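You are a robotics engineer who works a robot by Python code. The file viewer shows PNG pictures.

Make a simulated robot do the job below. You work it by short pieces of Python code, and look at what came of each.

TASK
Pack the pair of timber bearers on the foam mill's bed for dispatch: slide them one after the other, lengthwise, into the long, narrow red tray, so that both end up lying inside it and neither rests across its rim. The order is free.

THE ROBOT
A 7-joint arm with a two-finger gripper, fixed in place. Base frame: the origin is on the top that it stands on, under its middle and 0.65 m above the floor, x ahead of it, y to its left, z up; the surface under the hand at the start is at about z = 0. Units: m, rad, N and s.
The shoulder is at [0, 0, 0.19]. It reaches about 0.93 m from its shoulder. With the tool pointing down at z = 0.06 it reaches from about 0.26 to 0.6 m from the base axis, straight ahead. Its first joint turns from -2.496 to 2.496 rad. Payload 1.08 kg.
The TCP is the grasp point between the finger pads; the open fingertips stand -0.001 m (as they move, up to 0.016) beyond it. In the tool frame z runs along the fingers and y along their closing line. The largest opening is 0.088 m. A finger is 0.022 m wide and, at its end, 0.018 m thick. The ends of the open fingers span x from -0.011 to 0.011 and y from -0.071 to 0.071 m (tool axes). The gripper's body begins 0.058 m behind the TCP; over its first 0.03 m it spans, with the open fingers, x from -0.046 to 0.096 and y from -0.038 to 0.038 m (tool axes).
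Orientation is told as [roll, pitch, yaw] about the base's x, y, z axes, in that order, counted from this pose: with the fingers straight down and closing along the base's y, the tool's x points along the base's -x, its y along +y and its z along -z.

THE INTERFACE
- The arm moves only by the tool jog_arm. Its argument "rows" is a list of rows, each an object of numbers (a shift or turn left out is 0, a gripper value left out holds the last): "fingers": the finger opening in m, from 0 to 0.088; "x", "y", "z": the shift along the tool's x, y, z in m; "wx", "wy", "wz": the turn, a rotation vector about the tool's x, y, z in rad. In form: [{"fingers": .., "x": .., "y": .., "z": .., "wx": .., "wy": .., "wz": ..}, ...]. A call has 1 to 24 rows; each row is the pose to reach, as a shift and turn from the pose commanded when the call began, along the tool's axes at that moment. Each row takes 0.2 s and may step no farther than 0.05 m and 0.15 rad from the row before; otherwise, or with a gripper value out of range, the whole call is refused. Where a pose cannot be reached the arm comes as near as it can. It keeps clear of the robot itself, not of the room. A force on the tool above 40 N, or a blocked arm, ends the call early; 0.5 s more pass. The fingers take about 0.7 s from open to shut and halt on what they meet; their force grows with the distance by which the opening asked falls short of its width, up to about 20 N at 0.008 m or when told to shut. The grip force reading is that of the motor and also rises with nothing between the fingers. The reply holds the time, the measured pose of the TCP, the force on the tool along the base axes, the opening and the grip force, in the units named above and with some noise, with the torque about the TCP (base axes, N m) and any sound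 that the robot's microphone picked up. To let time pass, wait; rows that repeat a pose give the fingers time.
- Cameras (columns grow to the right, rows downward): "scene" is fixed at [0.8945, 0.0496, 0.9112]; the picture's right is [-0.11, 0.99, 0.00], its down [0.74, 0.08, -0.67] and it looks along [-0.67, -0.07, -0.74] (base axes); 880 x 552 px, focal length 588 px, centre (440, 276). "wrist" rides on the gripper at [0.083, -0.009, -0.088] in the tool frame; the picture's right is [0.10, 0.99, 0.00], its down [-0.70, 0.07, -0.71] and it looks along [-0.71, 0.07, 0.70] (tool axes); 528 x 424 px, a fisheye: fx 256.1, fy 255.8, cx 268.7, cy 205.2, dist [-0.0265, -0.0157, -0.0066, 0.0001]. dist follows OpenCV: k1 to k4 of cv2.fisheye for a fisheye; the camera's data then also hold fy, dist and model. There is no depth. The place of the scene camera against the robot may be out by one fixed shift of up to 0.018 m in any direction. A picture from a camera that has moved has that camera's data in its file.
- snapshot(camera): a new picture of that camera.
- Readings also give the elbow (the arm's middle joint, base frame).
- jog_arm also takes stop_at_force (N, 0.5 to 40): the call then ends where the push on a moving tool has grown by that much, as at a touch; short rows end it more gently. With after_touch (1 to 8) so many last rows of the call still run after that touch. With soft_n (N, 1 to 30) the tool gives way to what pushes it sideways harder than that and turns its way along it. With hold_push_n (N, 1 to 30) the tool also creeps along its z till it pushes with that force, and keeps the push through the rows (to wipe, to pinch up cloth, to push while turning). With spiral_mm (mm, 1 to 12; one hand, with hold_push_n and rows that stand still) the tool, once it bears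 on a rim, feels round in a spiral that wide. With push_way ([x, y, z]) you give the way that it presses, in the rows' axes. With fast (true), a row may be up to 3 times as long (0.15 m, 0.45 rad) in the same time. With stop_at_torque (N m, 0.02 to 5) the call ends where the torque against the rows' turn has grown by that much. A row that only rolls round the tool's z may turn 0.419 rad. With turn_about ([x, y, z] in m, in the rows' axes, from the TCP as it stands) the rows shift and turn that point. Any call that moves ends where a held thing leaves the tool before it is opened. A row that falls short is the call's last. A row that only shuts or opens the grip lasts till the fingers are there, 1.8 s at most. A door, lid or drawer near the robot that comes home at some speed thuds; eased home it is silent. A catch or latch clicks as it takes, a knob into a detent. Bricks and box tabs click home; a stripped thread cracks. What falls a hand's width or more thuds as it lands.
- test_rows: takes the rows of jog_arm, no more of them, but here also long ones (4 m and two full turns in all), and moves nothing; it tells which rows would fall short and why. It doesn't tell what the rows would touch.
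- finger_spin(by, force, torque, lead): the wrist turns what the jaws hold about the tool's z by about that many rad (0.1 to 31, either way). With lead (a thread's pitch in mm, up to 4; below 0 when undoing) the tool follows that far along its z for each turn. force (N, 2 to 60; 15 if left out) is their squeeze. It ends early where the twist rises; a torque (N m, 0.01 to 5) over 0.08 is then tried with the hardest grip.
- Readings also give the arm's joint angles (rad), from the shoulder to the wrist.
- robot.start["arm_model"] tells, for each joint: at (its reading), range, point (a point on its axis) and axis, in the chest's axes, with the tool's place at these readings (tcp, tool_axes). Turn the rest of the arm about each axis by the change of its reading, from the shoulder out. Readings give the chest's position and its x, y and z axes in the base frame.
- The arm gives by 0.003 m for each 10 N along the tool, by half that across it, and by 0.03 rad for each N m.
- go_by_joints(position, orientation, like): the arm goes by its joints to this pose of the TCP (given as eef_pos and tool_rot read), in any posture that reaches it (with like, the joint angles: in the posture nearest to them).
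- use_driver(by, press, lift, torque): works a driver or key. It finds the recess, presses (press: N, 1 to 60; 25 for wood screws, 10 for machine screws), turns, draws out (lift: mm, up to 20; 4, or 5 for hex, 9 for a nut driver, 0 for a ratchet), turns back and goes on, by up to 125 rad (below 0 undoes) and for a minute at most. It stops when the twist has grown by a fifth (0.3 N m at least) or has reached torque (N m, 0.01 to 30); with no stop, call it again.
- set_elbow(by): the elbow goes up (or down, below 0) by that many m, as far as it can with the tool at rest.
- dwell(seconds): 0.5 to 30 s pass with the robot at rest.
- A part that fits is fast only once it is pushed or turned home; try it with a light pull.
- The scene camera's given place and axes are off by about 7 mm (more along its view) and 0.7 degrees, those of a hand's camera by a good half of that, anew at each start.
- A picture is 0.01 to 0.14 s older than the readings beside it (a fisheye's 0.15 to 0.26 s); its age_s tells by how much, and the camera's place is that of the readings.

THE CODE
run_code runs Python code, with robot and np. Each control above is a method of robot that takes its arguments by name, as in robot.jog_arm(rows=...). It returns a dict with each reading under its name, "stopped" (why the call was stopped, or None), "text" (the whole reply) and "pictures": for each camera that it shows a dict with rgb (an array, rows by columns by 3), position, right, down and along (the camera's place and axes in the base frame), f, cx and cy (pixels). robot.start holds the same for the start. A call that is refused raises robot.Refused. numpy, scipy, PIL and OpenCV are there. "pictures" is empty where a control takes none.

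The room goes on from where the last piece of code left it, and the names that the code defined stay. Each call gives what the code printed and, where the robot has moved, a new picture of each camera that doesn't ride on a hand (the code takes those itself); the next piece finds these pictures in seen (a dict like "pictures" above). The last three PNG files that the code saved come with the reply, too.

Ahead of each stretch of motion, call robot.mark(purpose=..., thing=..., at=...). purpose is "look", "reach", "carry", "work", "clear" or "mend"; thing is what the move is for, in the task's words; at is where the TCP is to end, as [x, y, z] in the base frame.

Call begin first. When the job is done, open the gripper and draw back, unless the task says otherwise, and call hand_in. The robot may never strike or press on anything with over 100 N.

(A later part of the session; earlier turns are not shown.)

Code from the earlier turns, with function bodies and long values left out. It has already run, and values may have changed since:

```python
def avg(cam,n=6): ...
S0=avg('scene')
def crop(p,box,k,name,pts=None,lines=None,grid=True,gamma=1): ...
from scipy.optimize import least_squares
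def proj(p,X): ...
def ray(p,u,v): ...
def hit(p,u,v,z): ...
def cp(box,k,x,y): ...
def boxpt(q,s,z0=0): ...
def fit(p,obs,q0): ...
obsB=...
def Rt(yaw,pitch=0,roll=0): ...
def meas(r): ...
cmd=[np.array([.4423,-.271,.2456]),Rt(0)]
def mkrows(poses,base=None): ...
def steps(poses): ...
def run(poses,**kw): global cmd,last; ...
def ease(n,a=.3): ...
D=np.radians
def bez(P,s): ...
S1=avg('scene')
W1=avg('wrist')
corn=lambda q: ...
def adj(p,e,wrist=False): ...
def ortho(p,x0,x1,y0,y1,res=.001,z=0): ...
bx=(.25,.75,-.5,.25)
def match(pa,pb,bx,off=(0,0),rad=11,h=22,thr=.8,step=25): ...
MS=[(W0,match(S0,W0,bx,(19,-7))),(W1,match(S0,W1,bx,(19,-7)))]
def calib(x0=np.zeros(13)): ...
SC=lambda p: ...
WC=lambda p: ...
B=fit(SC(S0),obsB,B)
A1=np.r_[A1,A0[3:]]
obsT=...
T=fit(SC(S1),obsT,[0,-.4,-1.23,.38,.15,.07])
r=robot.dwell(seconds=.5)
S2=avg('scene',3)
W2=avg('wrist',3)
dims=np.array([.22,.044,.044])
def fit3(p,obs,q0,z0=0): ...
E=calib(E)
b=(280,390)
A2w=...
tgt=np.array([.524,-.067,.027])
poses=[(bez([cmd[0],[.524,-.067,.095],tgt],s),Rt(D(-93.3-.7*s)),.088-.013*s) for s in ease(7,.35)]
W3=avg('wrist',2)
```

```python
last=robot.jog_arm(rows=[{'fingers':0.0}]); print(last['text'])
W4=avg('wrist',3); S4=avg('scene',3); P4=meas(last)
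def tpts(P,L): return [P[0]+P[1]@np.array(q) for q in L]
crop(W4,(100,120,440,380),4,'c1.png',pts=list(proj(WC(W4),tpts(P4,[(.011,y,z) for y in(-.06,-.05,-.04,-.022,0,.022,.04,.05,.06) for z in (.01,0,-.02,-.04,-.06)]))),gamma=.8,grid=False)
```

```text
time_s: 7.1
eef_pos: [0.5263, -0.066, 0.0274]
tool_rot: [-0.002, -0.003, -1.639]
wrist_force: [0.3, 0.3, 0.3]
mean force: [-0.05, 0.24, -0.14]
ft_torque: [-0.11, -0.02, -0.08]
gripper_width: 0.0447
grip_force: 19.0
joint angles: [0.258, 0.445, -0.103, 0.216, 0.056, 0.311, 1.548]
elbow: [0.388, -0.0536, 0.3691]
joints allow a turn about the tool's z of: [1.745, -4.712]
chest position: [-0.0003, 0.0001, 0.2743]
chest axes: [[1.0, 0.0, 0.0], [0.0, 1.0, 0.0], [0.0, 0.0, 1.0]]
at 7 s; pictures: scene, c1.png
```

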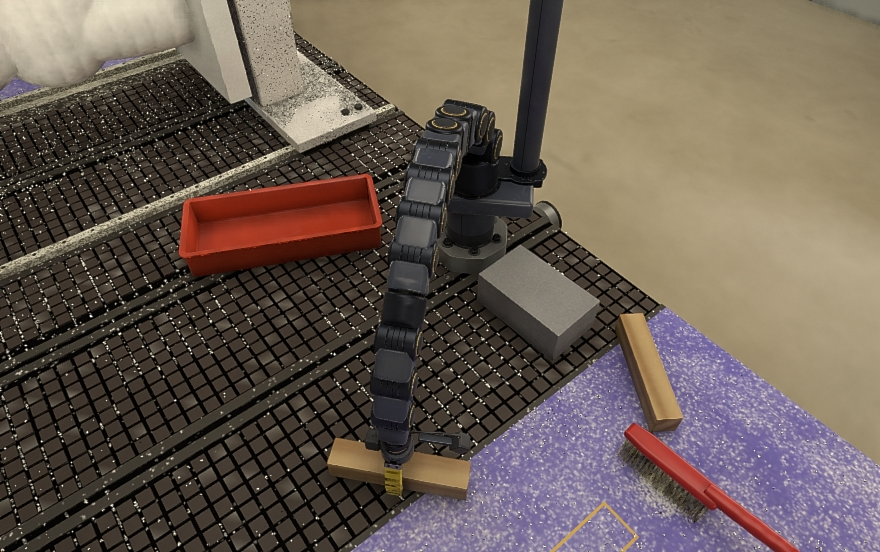

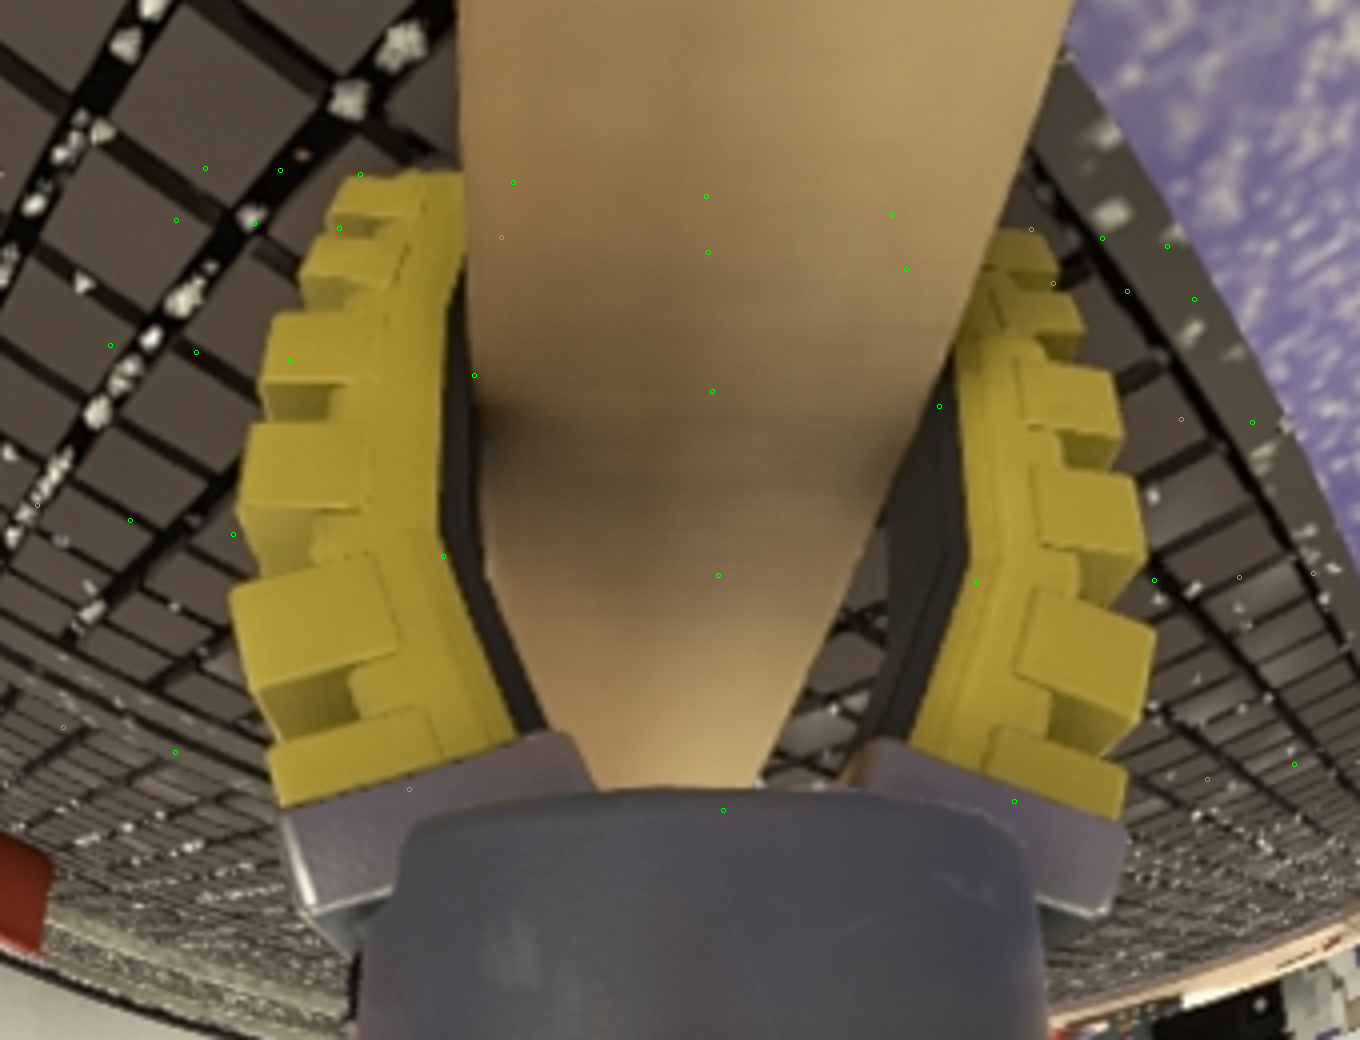

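```python
T=fit(SC(S1),obsT,T)
def tp(s,d,z): return np.array([T[0]+s*np.cos(T[2])-d*np.sin(T[2]),T[1]+s*np.sin(T[2])+d*np.cos(T[2]),z])
def arc(P,ss):
    t=np.linspace(0,1,400); X=np.array([bez(P,a) for a in t]); L=np.r_[0,np.cumsum(np.linalg.norm(np.diff(X,axis=0),axis=1))]
    return [bez(P,np.interp(s*L[-1],L,t)) for s in ss]
sm=lambda s,a,b:(lambda t:t*t*(3-2*t))(np.clip((s-a)/(b-a),0,1))
cmd[0]=np.array([.5257,-.0667,.027])
hov=tp(-.03,-.026,.13); ss=ease(22,.25)
pts=arc([cmd[0],cmd[0]+[0,0,.16],[.42,-.32,.19],[.1,-.36,.18],hov],ss)
y0=D(-94)
poses=[(p,Rt(y0+(T[2]-y0)*sm(s,.06,.9))) for p,s in zip(pts,ss)]
print(steps(poses))
robot.mark(purpose='carry',thing='first timber bearer',at=tp(.068,-.026,.031).tolist())
run(poses); P5=meas(last)
S5=avg('scene',3); W5=avg('wrist',3)
def outline(q,k,z0=0,n=15): return [boxpt(q,(s,j,k),z0) for s in np.linspace(-1,1,n) for j in(-1,1)]+[boxpt(q,(j,s,k),z0) for s in np.linspace(-1,1,7) for j in(-1,1)]
crop(W5,(0,0,528,424),3,'c1.png',pts=list(proj(WC(W5),outline(T,1)+outline(T,.05))),gamma=.8,grid=False)
crop(S5,(160,110,400,290),6,'c2.png',pts=list(proj(SC(S5),corn(np.r_[P5[0][:2],T[2],dims])+np.array([0,0,P5[0][2]-.027]))),gamma=.7)
```

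```text
[ 0.0094 -0.4062 -1.2296  0.3876  0.1575  0.0683] -70.5 0.58
(np.float64(0.04435879908069988), 0.04437640051636454)
time_s: 11.8
eef_pos: [-0.0262, -0.386, 0.1281]
tool_rot: [0.003, 0.003, -1.231]
wrist_force: [0.0, 0.8, -2.1]
ft_torque: [0.03, -0.02, 0.0]
gripper_width: 0.0447
grip_force: 19.2
joint angles: [1.457, 0.215, 0.288, 0.466, -0.745, 0.232, 0.017]
elbow: [-0.0679, -0.2864, 0.4907]
joints allow a turn about the tool's z of: [3.84, -3.142]
chest position: [-0.0003, 0.0001, 0.2743]
chest axes: [[1.0, 0.0, 0.0], [0.0, 1.0, 0.0], [0.0, 0.0, 1.0]]
at 12 s; pictures: scene, c1.png, c2.png
```

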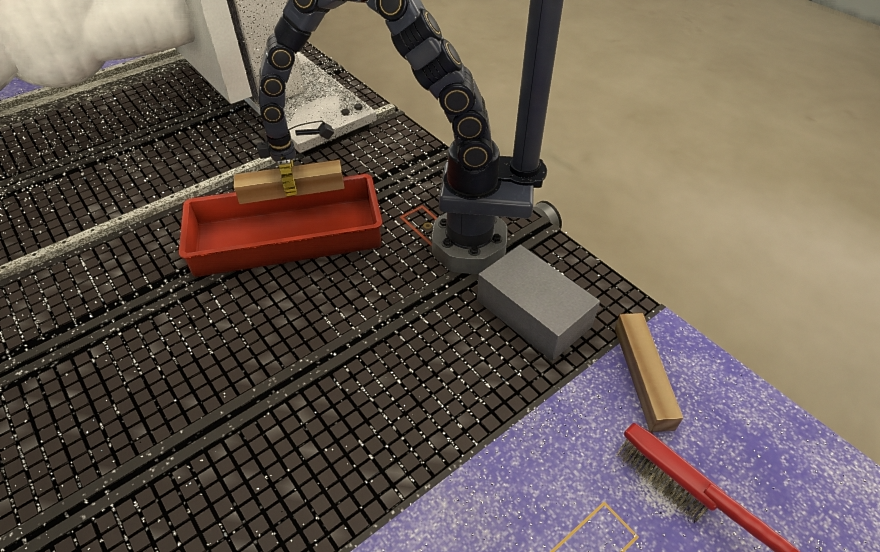

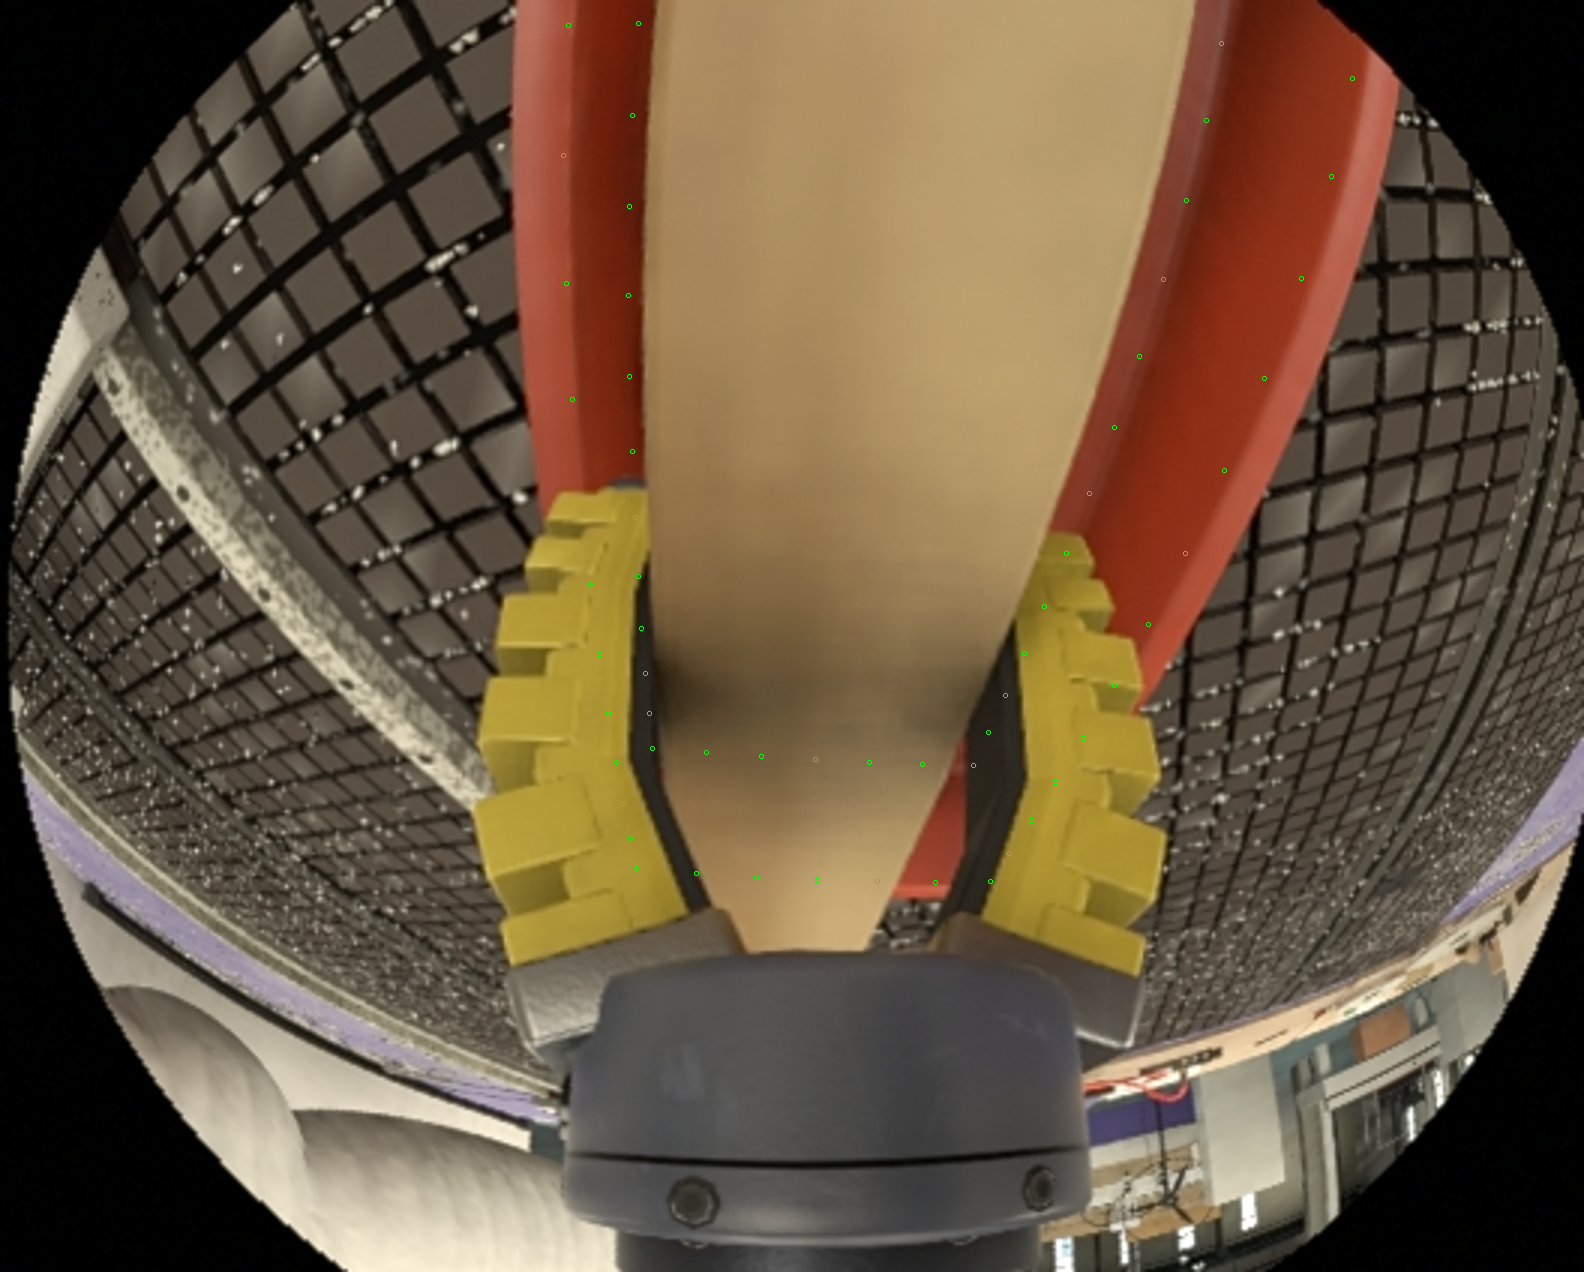

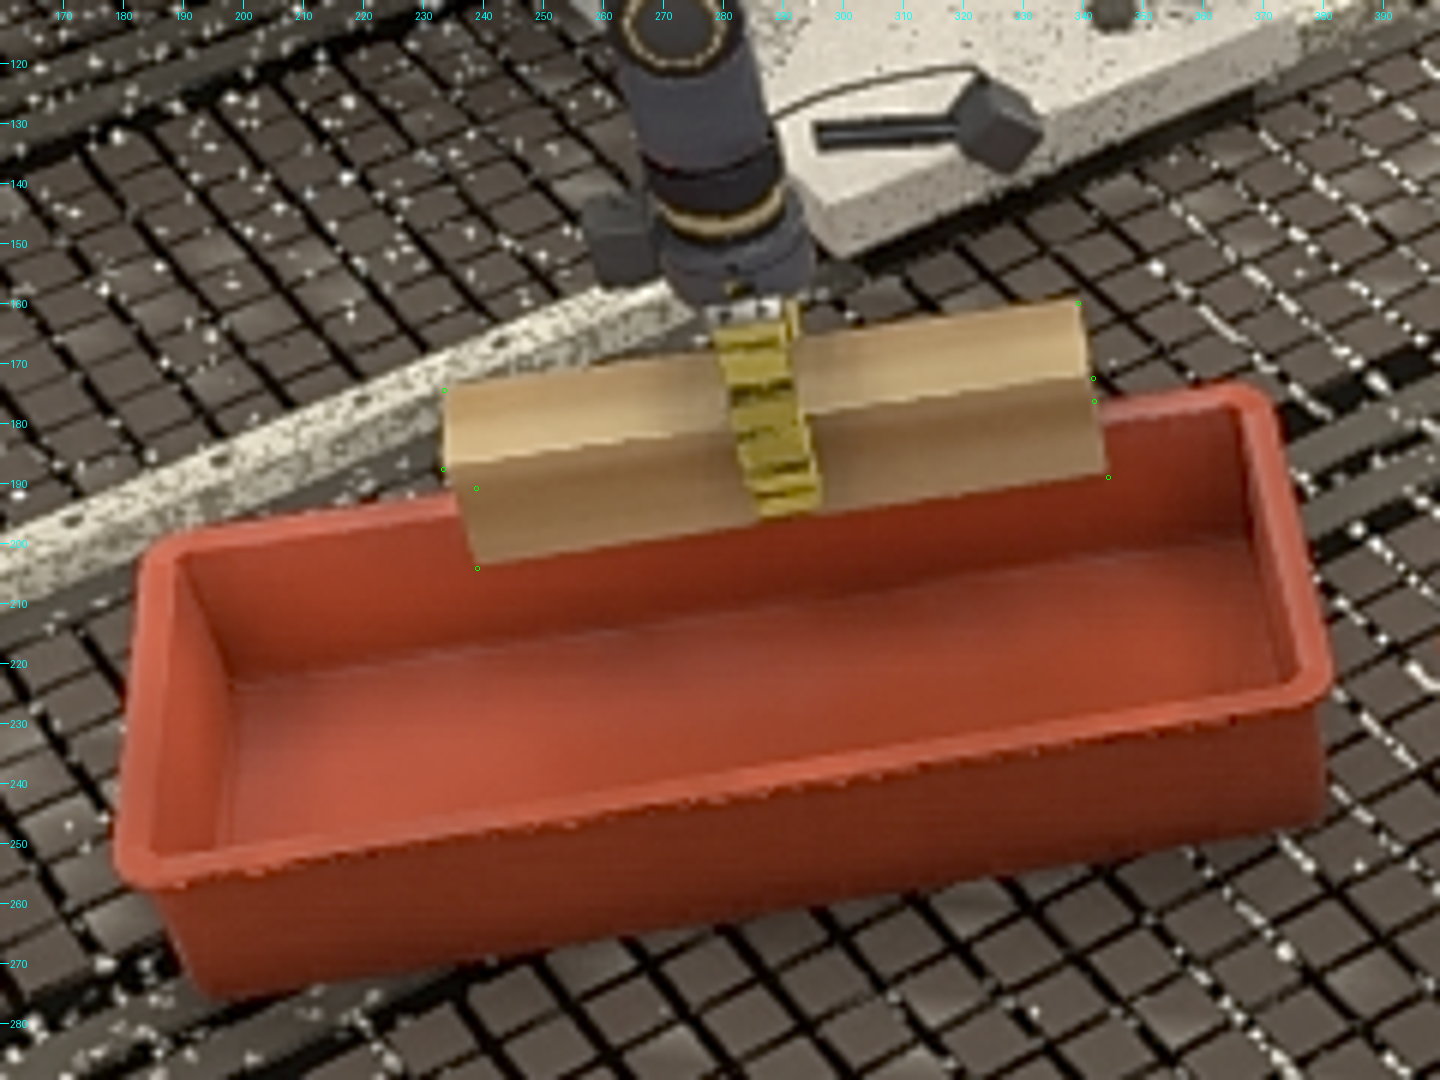

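```python
def sd(P): 
    d=np.array(P)[:2]-T[:2]; return np.round([d@[np.cos(T[2]),np.sin(T[2])],d@[-np.sin(T[2]),np.cos(T[2])]],4)
print([sd(hit(WC(W5),*cp((0,0),3,*q),.069)) for q in [(576,20),(572,155),(581,400),(1364,80),(1343,178),(1275,380),(1232,472),(925,885)]])
T[:2]=tp(.001,.002,0)[:2]
end=tp(.068,-.026,.043)
pts=arc([cmd[0],tp(-.015,-.025,.05),end],ease(9,.3))
poses=[(p,Rt(T[2])) for p in pts]; print(steps(poses))
r=run(poses)
if not r['stopped'] and abs(r['wrist_force'][2]+2.1)<1.5:
    r=run([(end-[0,0,.003*i],Rt(T[2])) for i in range(1,7)],stop_at_force=2.5)
print(sd(r['eef_pos']))
S6=avg('scene',3); W6=avg('wrist',3)
crop(W6,(0,0,528,424),3,'c1.png',pts=list(proj(WC(W6),outline(T,1)+outline(T,.05))),gamma=.8,grid=False)
crop(S6,(160,110,400,290),6,'c2.png',gamma=.7)
```

```text
[array([-0.1119, -0.0771]), array([-0.0833, -0.0769]), array([-0.028 , -0.0766]), array([-0.14  ,  0.0818]), array([-0.1117,  0.0816]), array([-0.056 ,  0.0815]), array([-0.0281,  0.0806]), array([0.1952, 0.0482])]
(np.float64(0.02270411703007543), 0.0)
time_s: 14.0
eef_pos: [0.0092, -0.4786, 0.0425]
tool_rot: [0.003, 0.003, -1.231]
wrist_force: [0.1, 0.2, -1.9]
ft_torque: [-0.05, 0.01, -0.01]
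gripper_width: 0.0447
grip_force: 19.2
joint angles: [1.094, 0.375, 0.394, 0.281, -0.424, 0.274, -0.302]
elbow: [0.0045, -0.3553, 0.3927]
joints allow a turn about the tool's z of: [3.491, -2.618]
chest position: [-0.0003, 0.0001, 0.2743]
chest axes: [[1.0, 0.0, 0.0], [0.0, 1.0, 0.0], [0.0, 0.0, 1.0]]
time_s: 15.6
eef_pos: [0.0086, -0.4802, 0.0344]
tool_rot: [0.003, 0.003, -1.231]
wrist_force: [0.0, -0.5, -2.5]
ft_torque: [0.05, 0.01, 0.03]
gripper_width: 0.0443
grip_force: 19.3
joint angles: [1.089, 0.386, 0.396, 0.278, -0.405, 0.269, -0.318]
elbow: [0.0064, -0.3604, 0.3868]
joints allow a turn about the tool's z of: [3.491, -2.618]
chest position: [-0.0003, 0.0001, 0.2743]
chest axes: [[1.0, 0.0, 0.0], [0.0, 1.0, 0.0], [0.0, 0.0, 1.0]]
stopped in row 5: the force on the tool changed by as much as was asked; the commanded pose now lies on the row's line, as far along as the tool got
[ 0.0685 -0.0275]
at 16 s; pictures: scene, c1.png, c2.png
```

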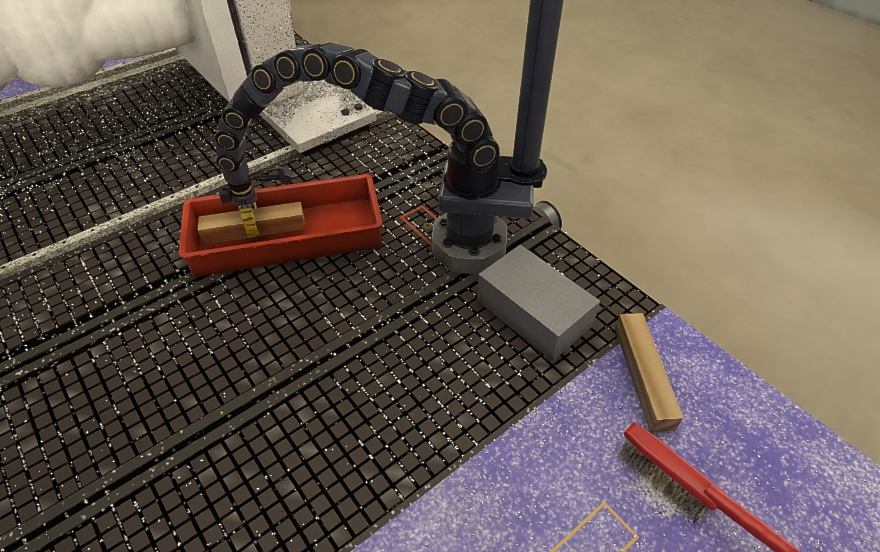

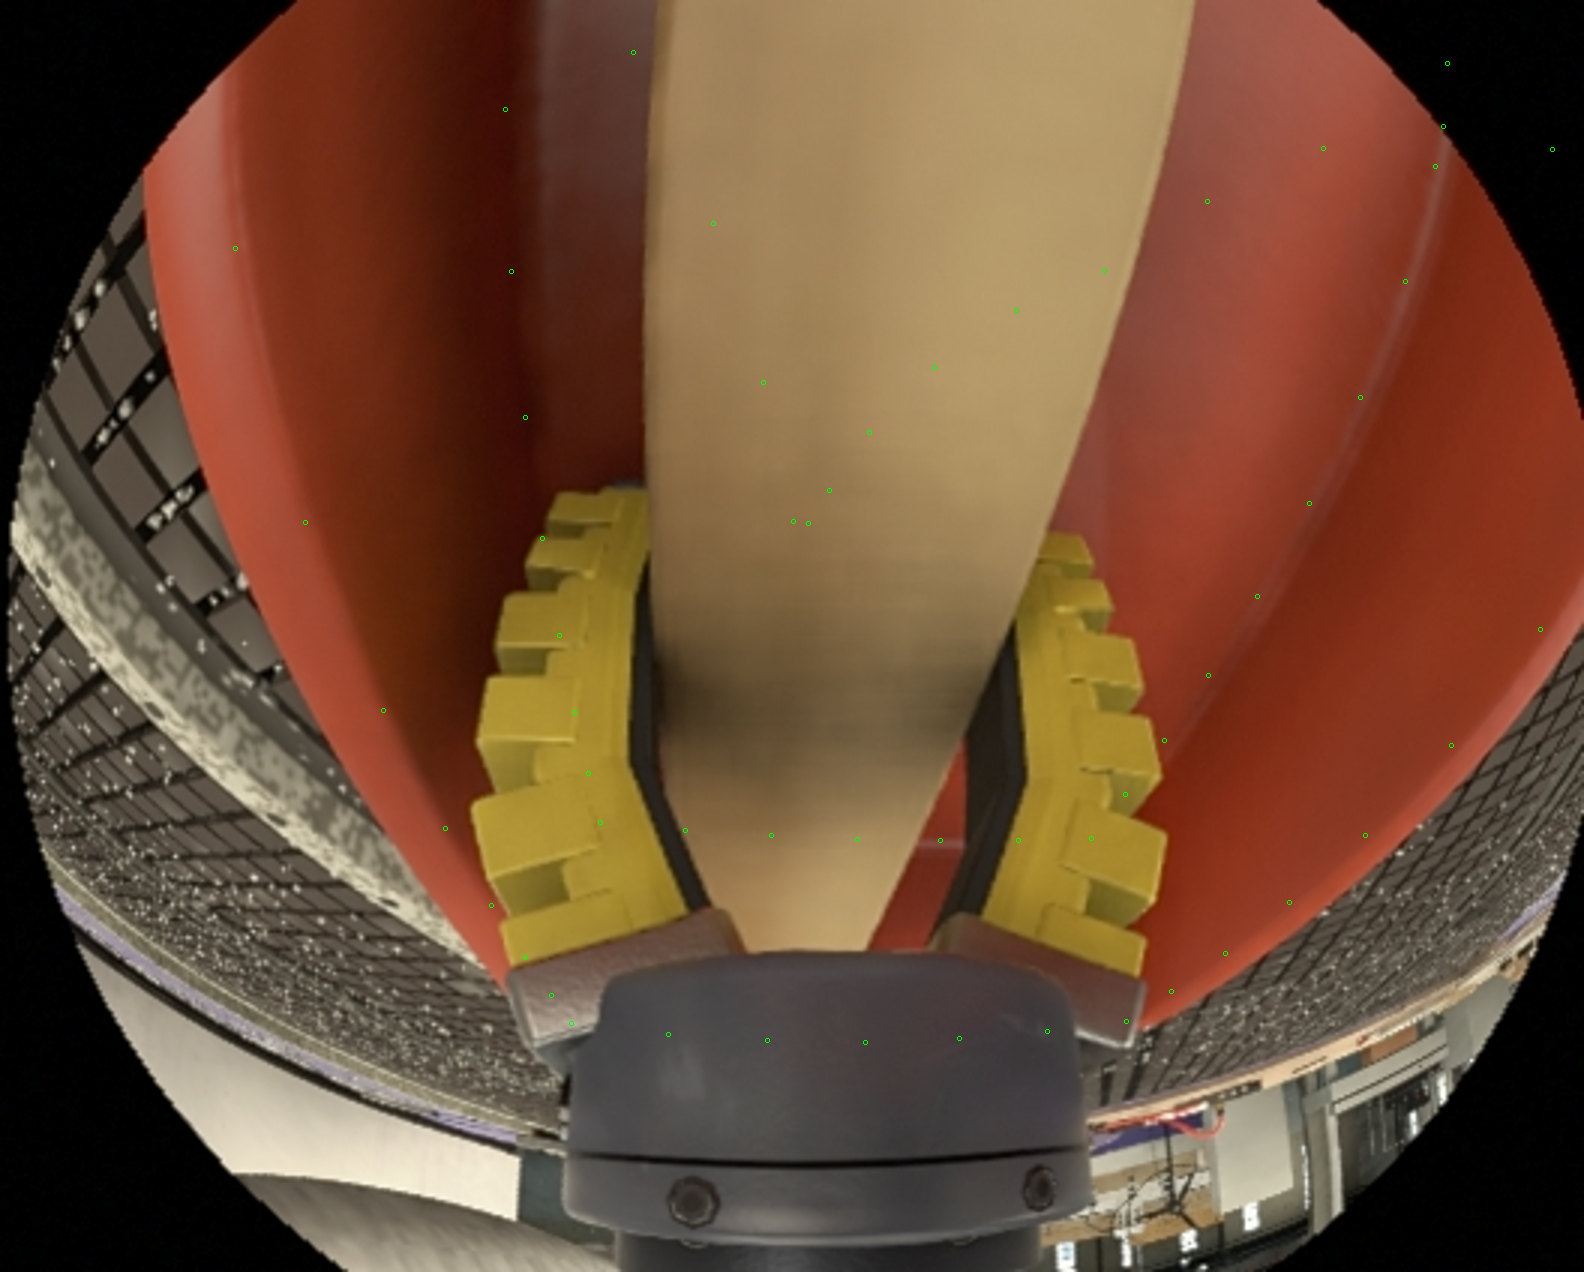

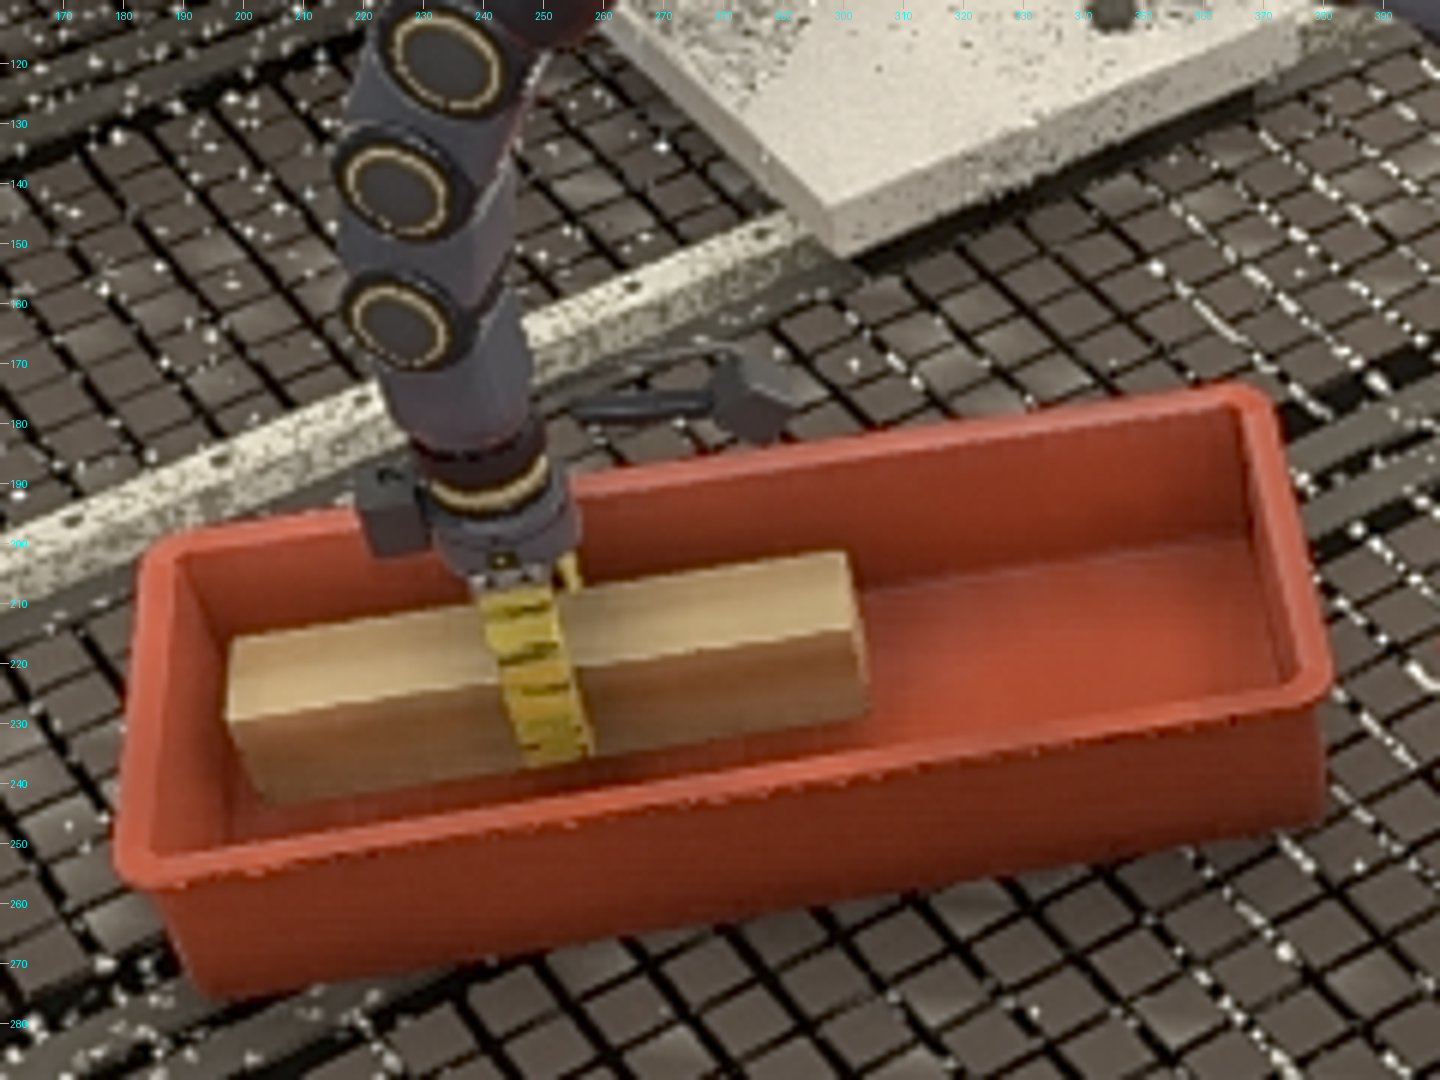

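```python
cmd[1]=Rt(T[2]); p=cmd[0].copy(); v=tp(0,1,0)-tp(0,0,0)
up=p+v*.002+[0,0,.095]
robot.mark(purpose='clear',thing='first timber bearer',at=up.tolist())
lo=p-[0,0,.0012]
poses=[(lo,cmd[1],.053)]*3+[(lo+v*.002*min(1,3*s)+np.array([0,0,.0962])*s,cmd[1],.053) for s in ease(5,.4)]
r=run(poses)
S7=avg('scene',3); W7=avg('wrist',3)
Ain=np.r_[p[:2],T[2],dims]
crop(W7,(0,0,528,424),3,'c1.png',pts=list(proj(WC(W7),outline(T,1)+outline(Ain,1,.006,5))),gamma=.8,grid=False)
B=fit3(SC(S0),obsB,B)
tgt=np.array([B[0],B[1],.105]); ss=ease(24,.13)
pts=arc([cmd[0],[.2,-.40,.22],[.5,-.06,.24],[.35,.25,.21],tgt],ss)
poses=[(q,Rt(T[2]+(B[2]-T[2])*s),.053+.027*sm(s,.15,.6)) for q,s in zip(pts,ss)]
print(steps(poses),min(np.hypot(*q[:2]) for q in pts)); print(robot.test_rows(rows=mkrows(poses))['text'])
```

```text
time_s: 17.6
eef_pos: [0.0113, -0.479, 0.1281]
tool_rot: [0.003, 0.001, -1.233]
wrist_force: [0.5, -0.2, -0.3]
ft_torque: [-0.01, 0.02, -0.01]
gripper_width: 0.0549
grip_force: 3.2
joint angles: [1.122, 0.298, 0.377, 0.291, -0.529, 0.333, -0.218]
elbow: [-0.0083, -0.3337, 0.4611]
joints allow a turn about the tool's z of: [3.316, -2.793]
chest position: [-0.0003, 0.0001, 0.2743]
chest axes: [[1.0, 0.0, 0.0], [0.0, 1.0, 0.0], [0.0, 0.0, 1.0]]
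[0.2911 0.341  0.1873] 10.7 0.25
(np.float64(0.04791705196606587), 0.06786149771468705) 0.3486333271610302
every row is in reach
at 18 s; pictures: scene, c1.png
```

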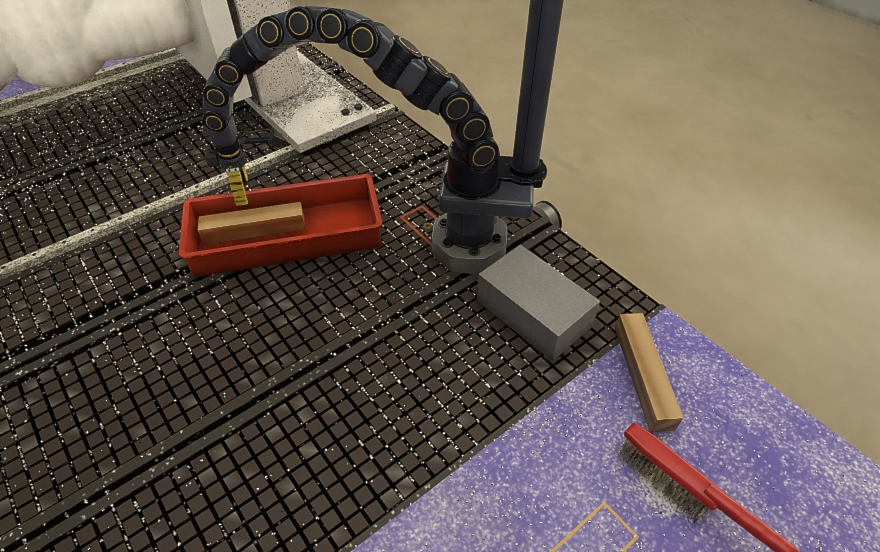

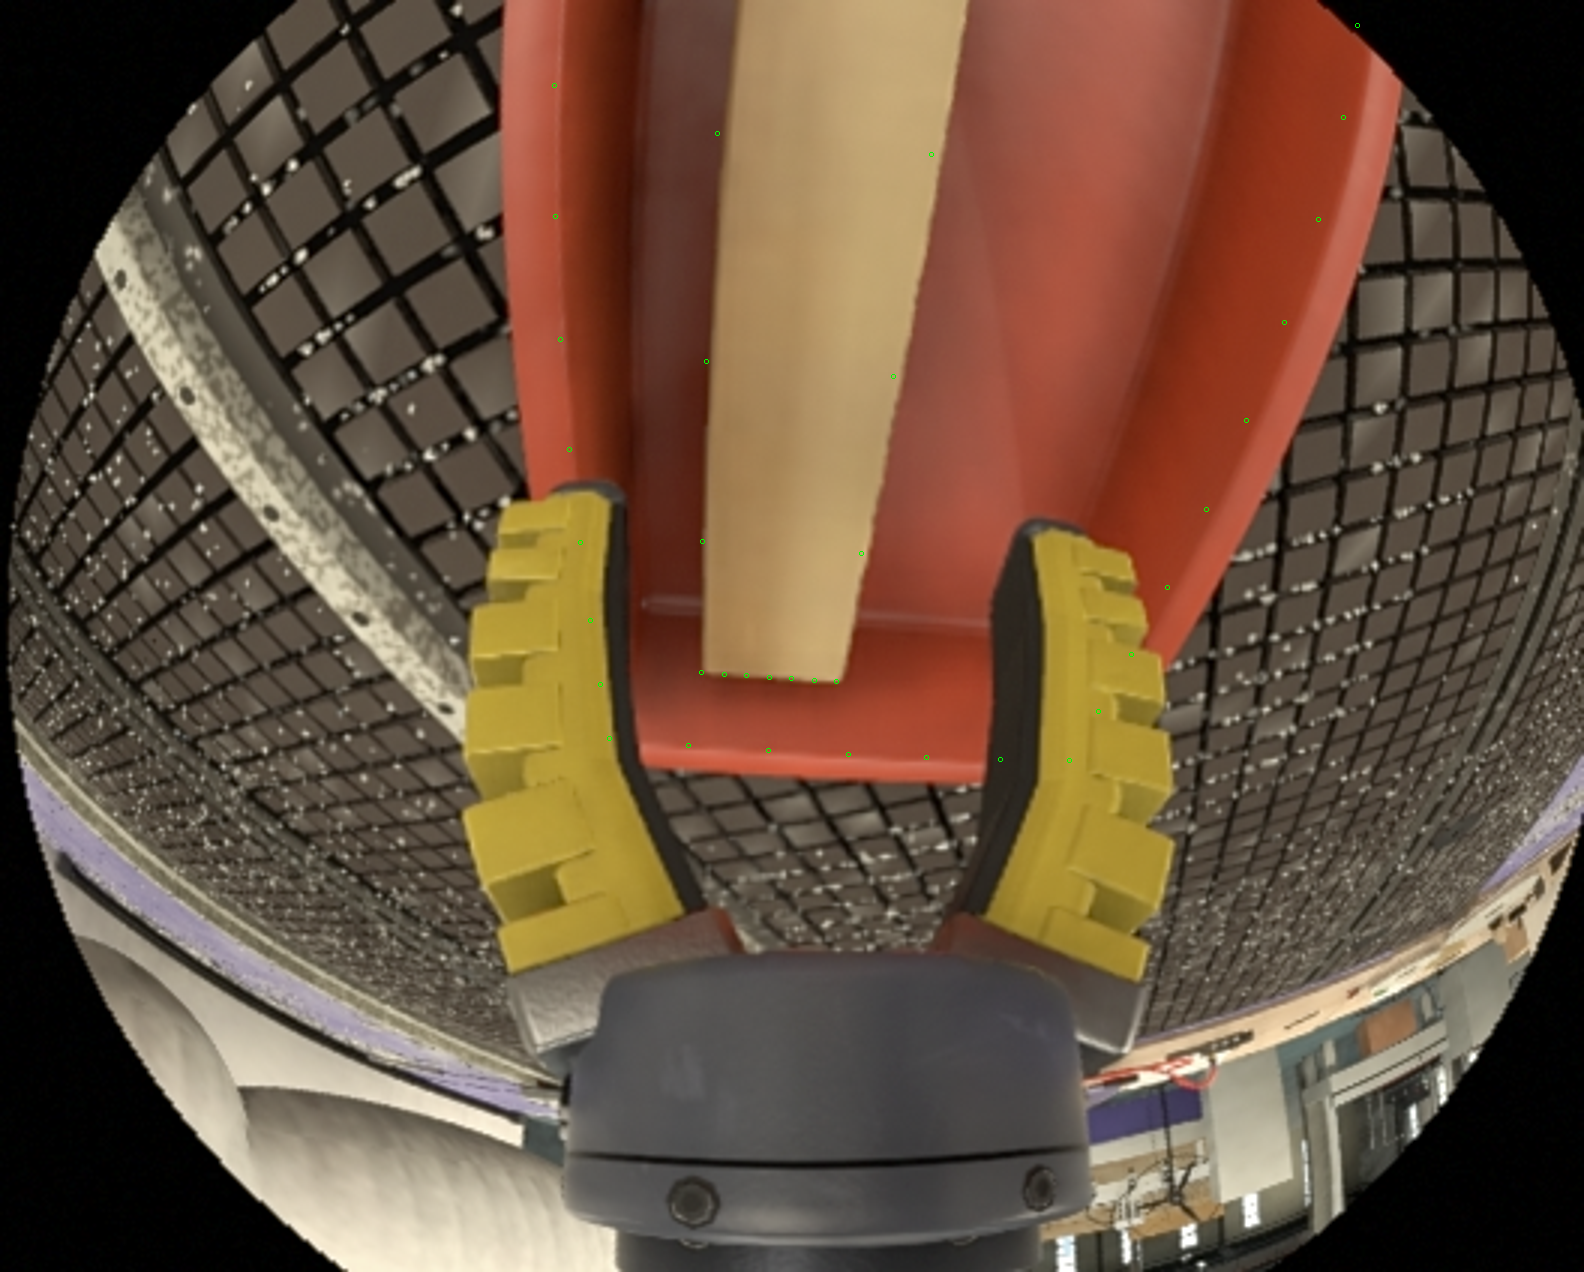

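```python
print('A edge',[sd(hit(WC(W7),*cp((0,0),3,*q),.05)) for q in [(967,5),(941,155),(899,378),(843,680)]],'wall',[sd(hit(WC(W7),*cp((0,0),3,*q),.069)) for q in [(1356,118),(1296,325),(1215,510)]])
robot.mark(purpose='reach',thing='second timber bearer',at=[float(B[0]),float(B[1]),.027])
r=run(poses)
S8=avg('scene',3); W8=avg('wrist',3)
crop(W8,(0,0,528,424),3,'c1.png',pts=list(proj(WC(W8),outline(B,1,0,9))),gamma=.8,grid=False)
crop(S8,(580,270,740,450),6,'c2.png',pts=list(proj(SC(S8),corn(B))),gamma=.8)
```

```text
A edge [array([-0.0225, -0.0033]), array([ 0.0132, -0.0036]), array([ 0.0686, -0.0042]), array([ 0.1776, -0.0035])] wall [array([-0.0294,  0.0817]), array([0.0271, 0.0817]), array([0.0823, 0.081 ])]
time_s: 22.7
eef_pos: [0.2911, 0.3425, 0.1019]
tool_rot: [0.003, 0.001, 0.188]
wrist_force: [0.3, 0.3, -0.2]
ft_torque: [-0.03, -0.01, -0.02]
gripper_width: 0.0801
grip_force: 1.3
joint angles: [-0.766, 0.298, -0.108, 0.38, 0.209, 0.243, 0.592]
elbow: [0.2122, 0.2647, 0.4628]
joints allow a turn about the tool's z of: [2.443, -3.84]
chest position: [-0.0003, 0.0001, 0.2743]
chest axes: [[1.0, 0.0, 0.0], [0.0, 1.0, 0.0], [0.0, 0.0, 1.0]]
at 23 s; pictures: scene, c1.png, c2.png
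```

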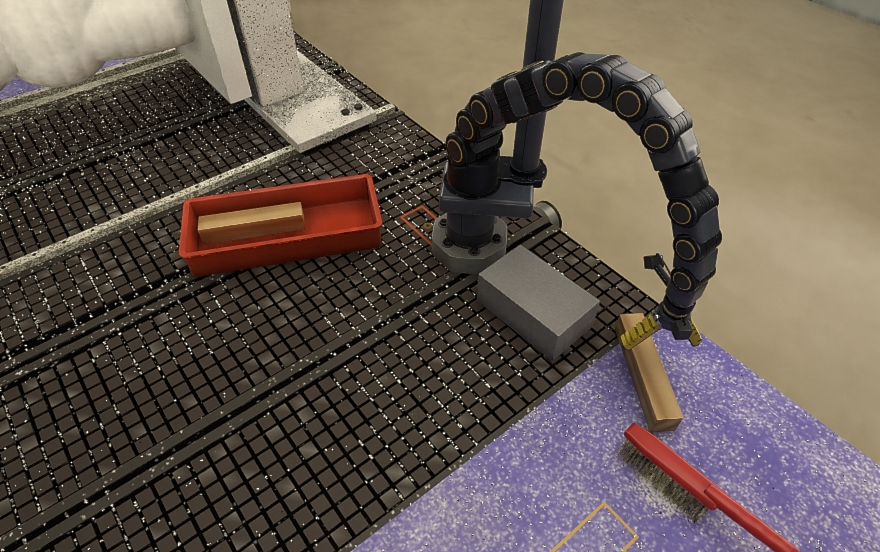

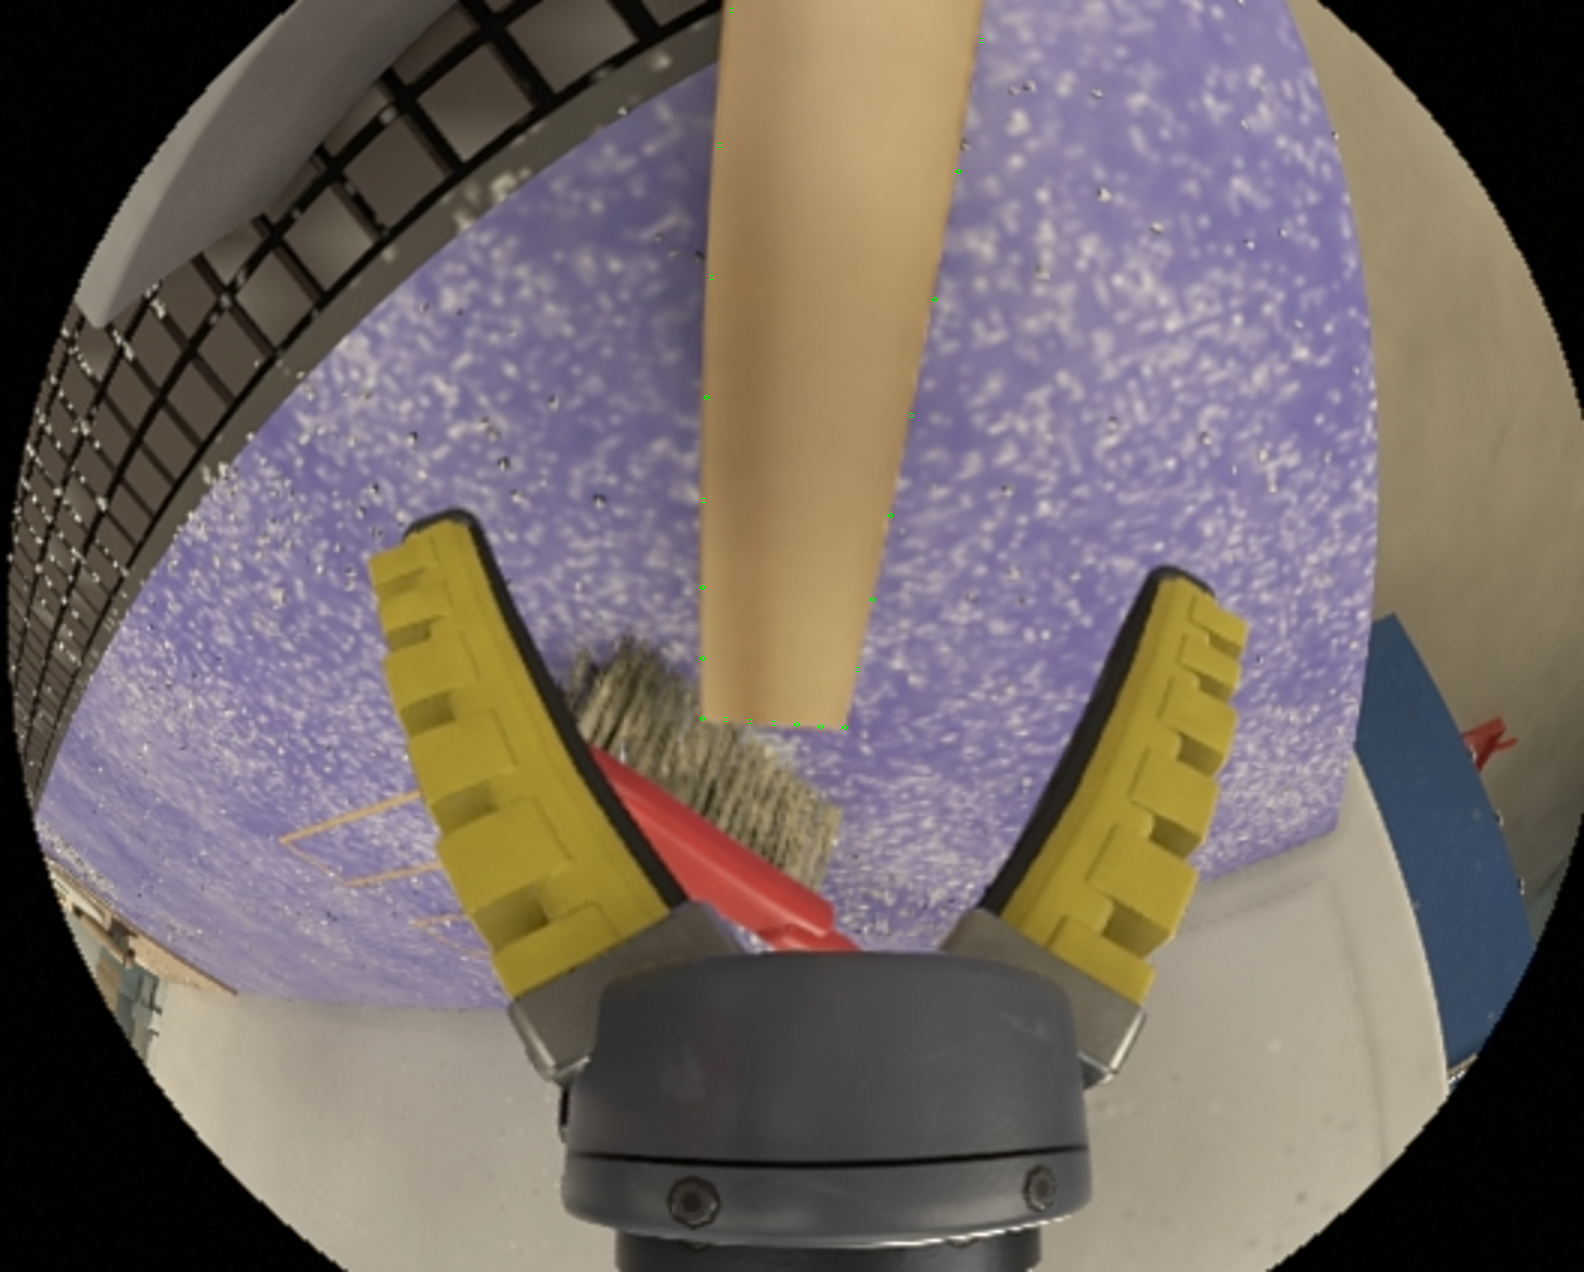

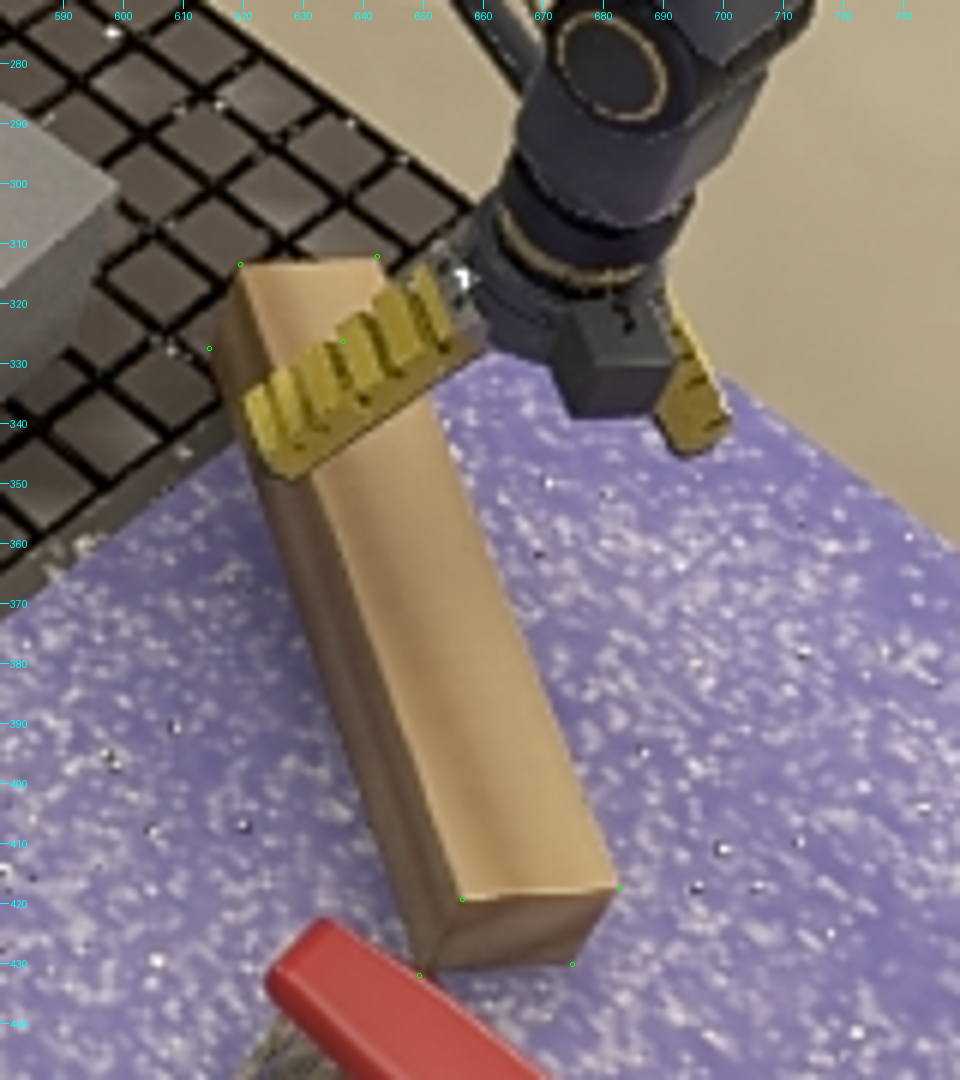

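```python
cmd[0]=np.array([.2911,.3420,.1025])
tgt=np.array([B[0],B[1],.027])
poses=[(cmd[0]+(tgt-cmd[0])*s,cmd[1],.08-.008*s) for s in ease(5,.4)]
r=run(poses)
Sx=avg('scene',1)
ch=np.abs(Sx['rgb'].astype(int)-S8['rgb'])[408:435,645:690].mean(); print('change at bearer end',ch)
if not r['stopped'] and ch<8:
    last=robot.jog_arm(rows=[{'fingers':0.0}]); print(last['text'])
S9=avg('scene',3); W9=avg('wrist',3)
crop(W9,(0,0,528,424),2,'c1.png',pts=list(proj(WC(W9),outline(B,1,0,9))),gamma=.8,grid=False)
crop(S9,(580,270,740,450),6,'c2.png',pts=list(proj(SC(S9),corn(B))),gamma=.8)
```

```text
time_s: 24.1
eef_pos: [0.2918, 0.3411, 0.0281]
tool_rot: [0.0, -0.004, 0.188]
wrist_force: [0.0, 0.0, 0.1]
ft_torque: [0.01, -0.04, -0.02]
gripper_width: 0.0738
grip_force: 2.4
joint angles: [-0.749, 0.363, -0.12, 0.374, 0.208, 0.187, 0.6]
elbow: [0.2289, 0.2786, 0.4039]
joints allow a turn about the tool's z of: [2.443, -3.84]
chest position: [-0.0003, 0.0001, 0.2743]
chest axes: [[1.0, 0.0, 0.0], [0.0, 1.0, 0.0], [0.0, 0.0, 1.0]]
change at bearer end 1.7794238683127572
time_s: 25.1
eef_pos: [0.292, 0.3409, 0.0279]
tool_rot: [0.0, -0.004, 0.188]
wrist_force: [0.0, 1.1, 0.8]
mean force: [-0.17, 0.29, 0.15]
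ft_torque: [-0.06, 0.17, 0.04]
gripper_width: 0.0443
grip_force: 19.1
joint angles: [-0.749, 0.363, -0.12, 0.374, 0.208, 0.185, 0.6]
elbow: [0.2289, 0.2786, 0.4039]
joints allow a turn about the tool's z of: [2.443, -3.84]
chest position: [-0.0003, 0.0001, 0.2743]
chest axes: [[1.0, 0.0, 0.0], [0.0, 1.0, 0.0], [0.0, 0.0, 1.0]]
at 25 s; pictures: scene, c1.png, c2.png
```

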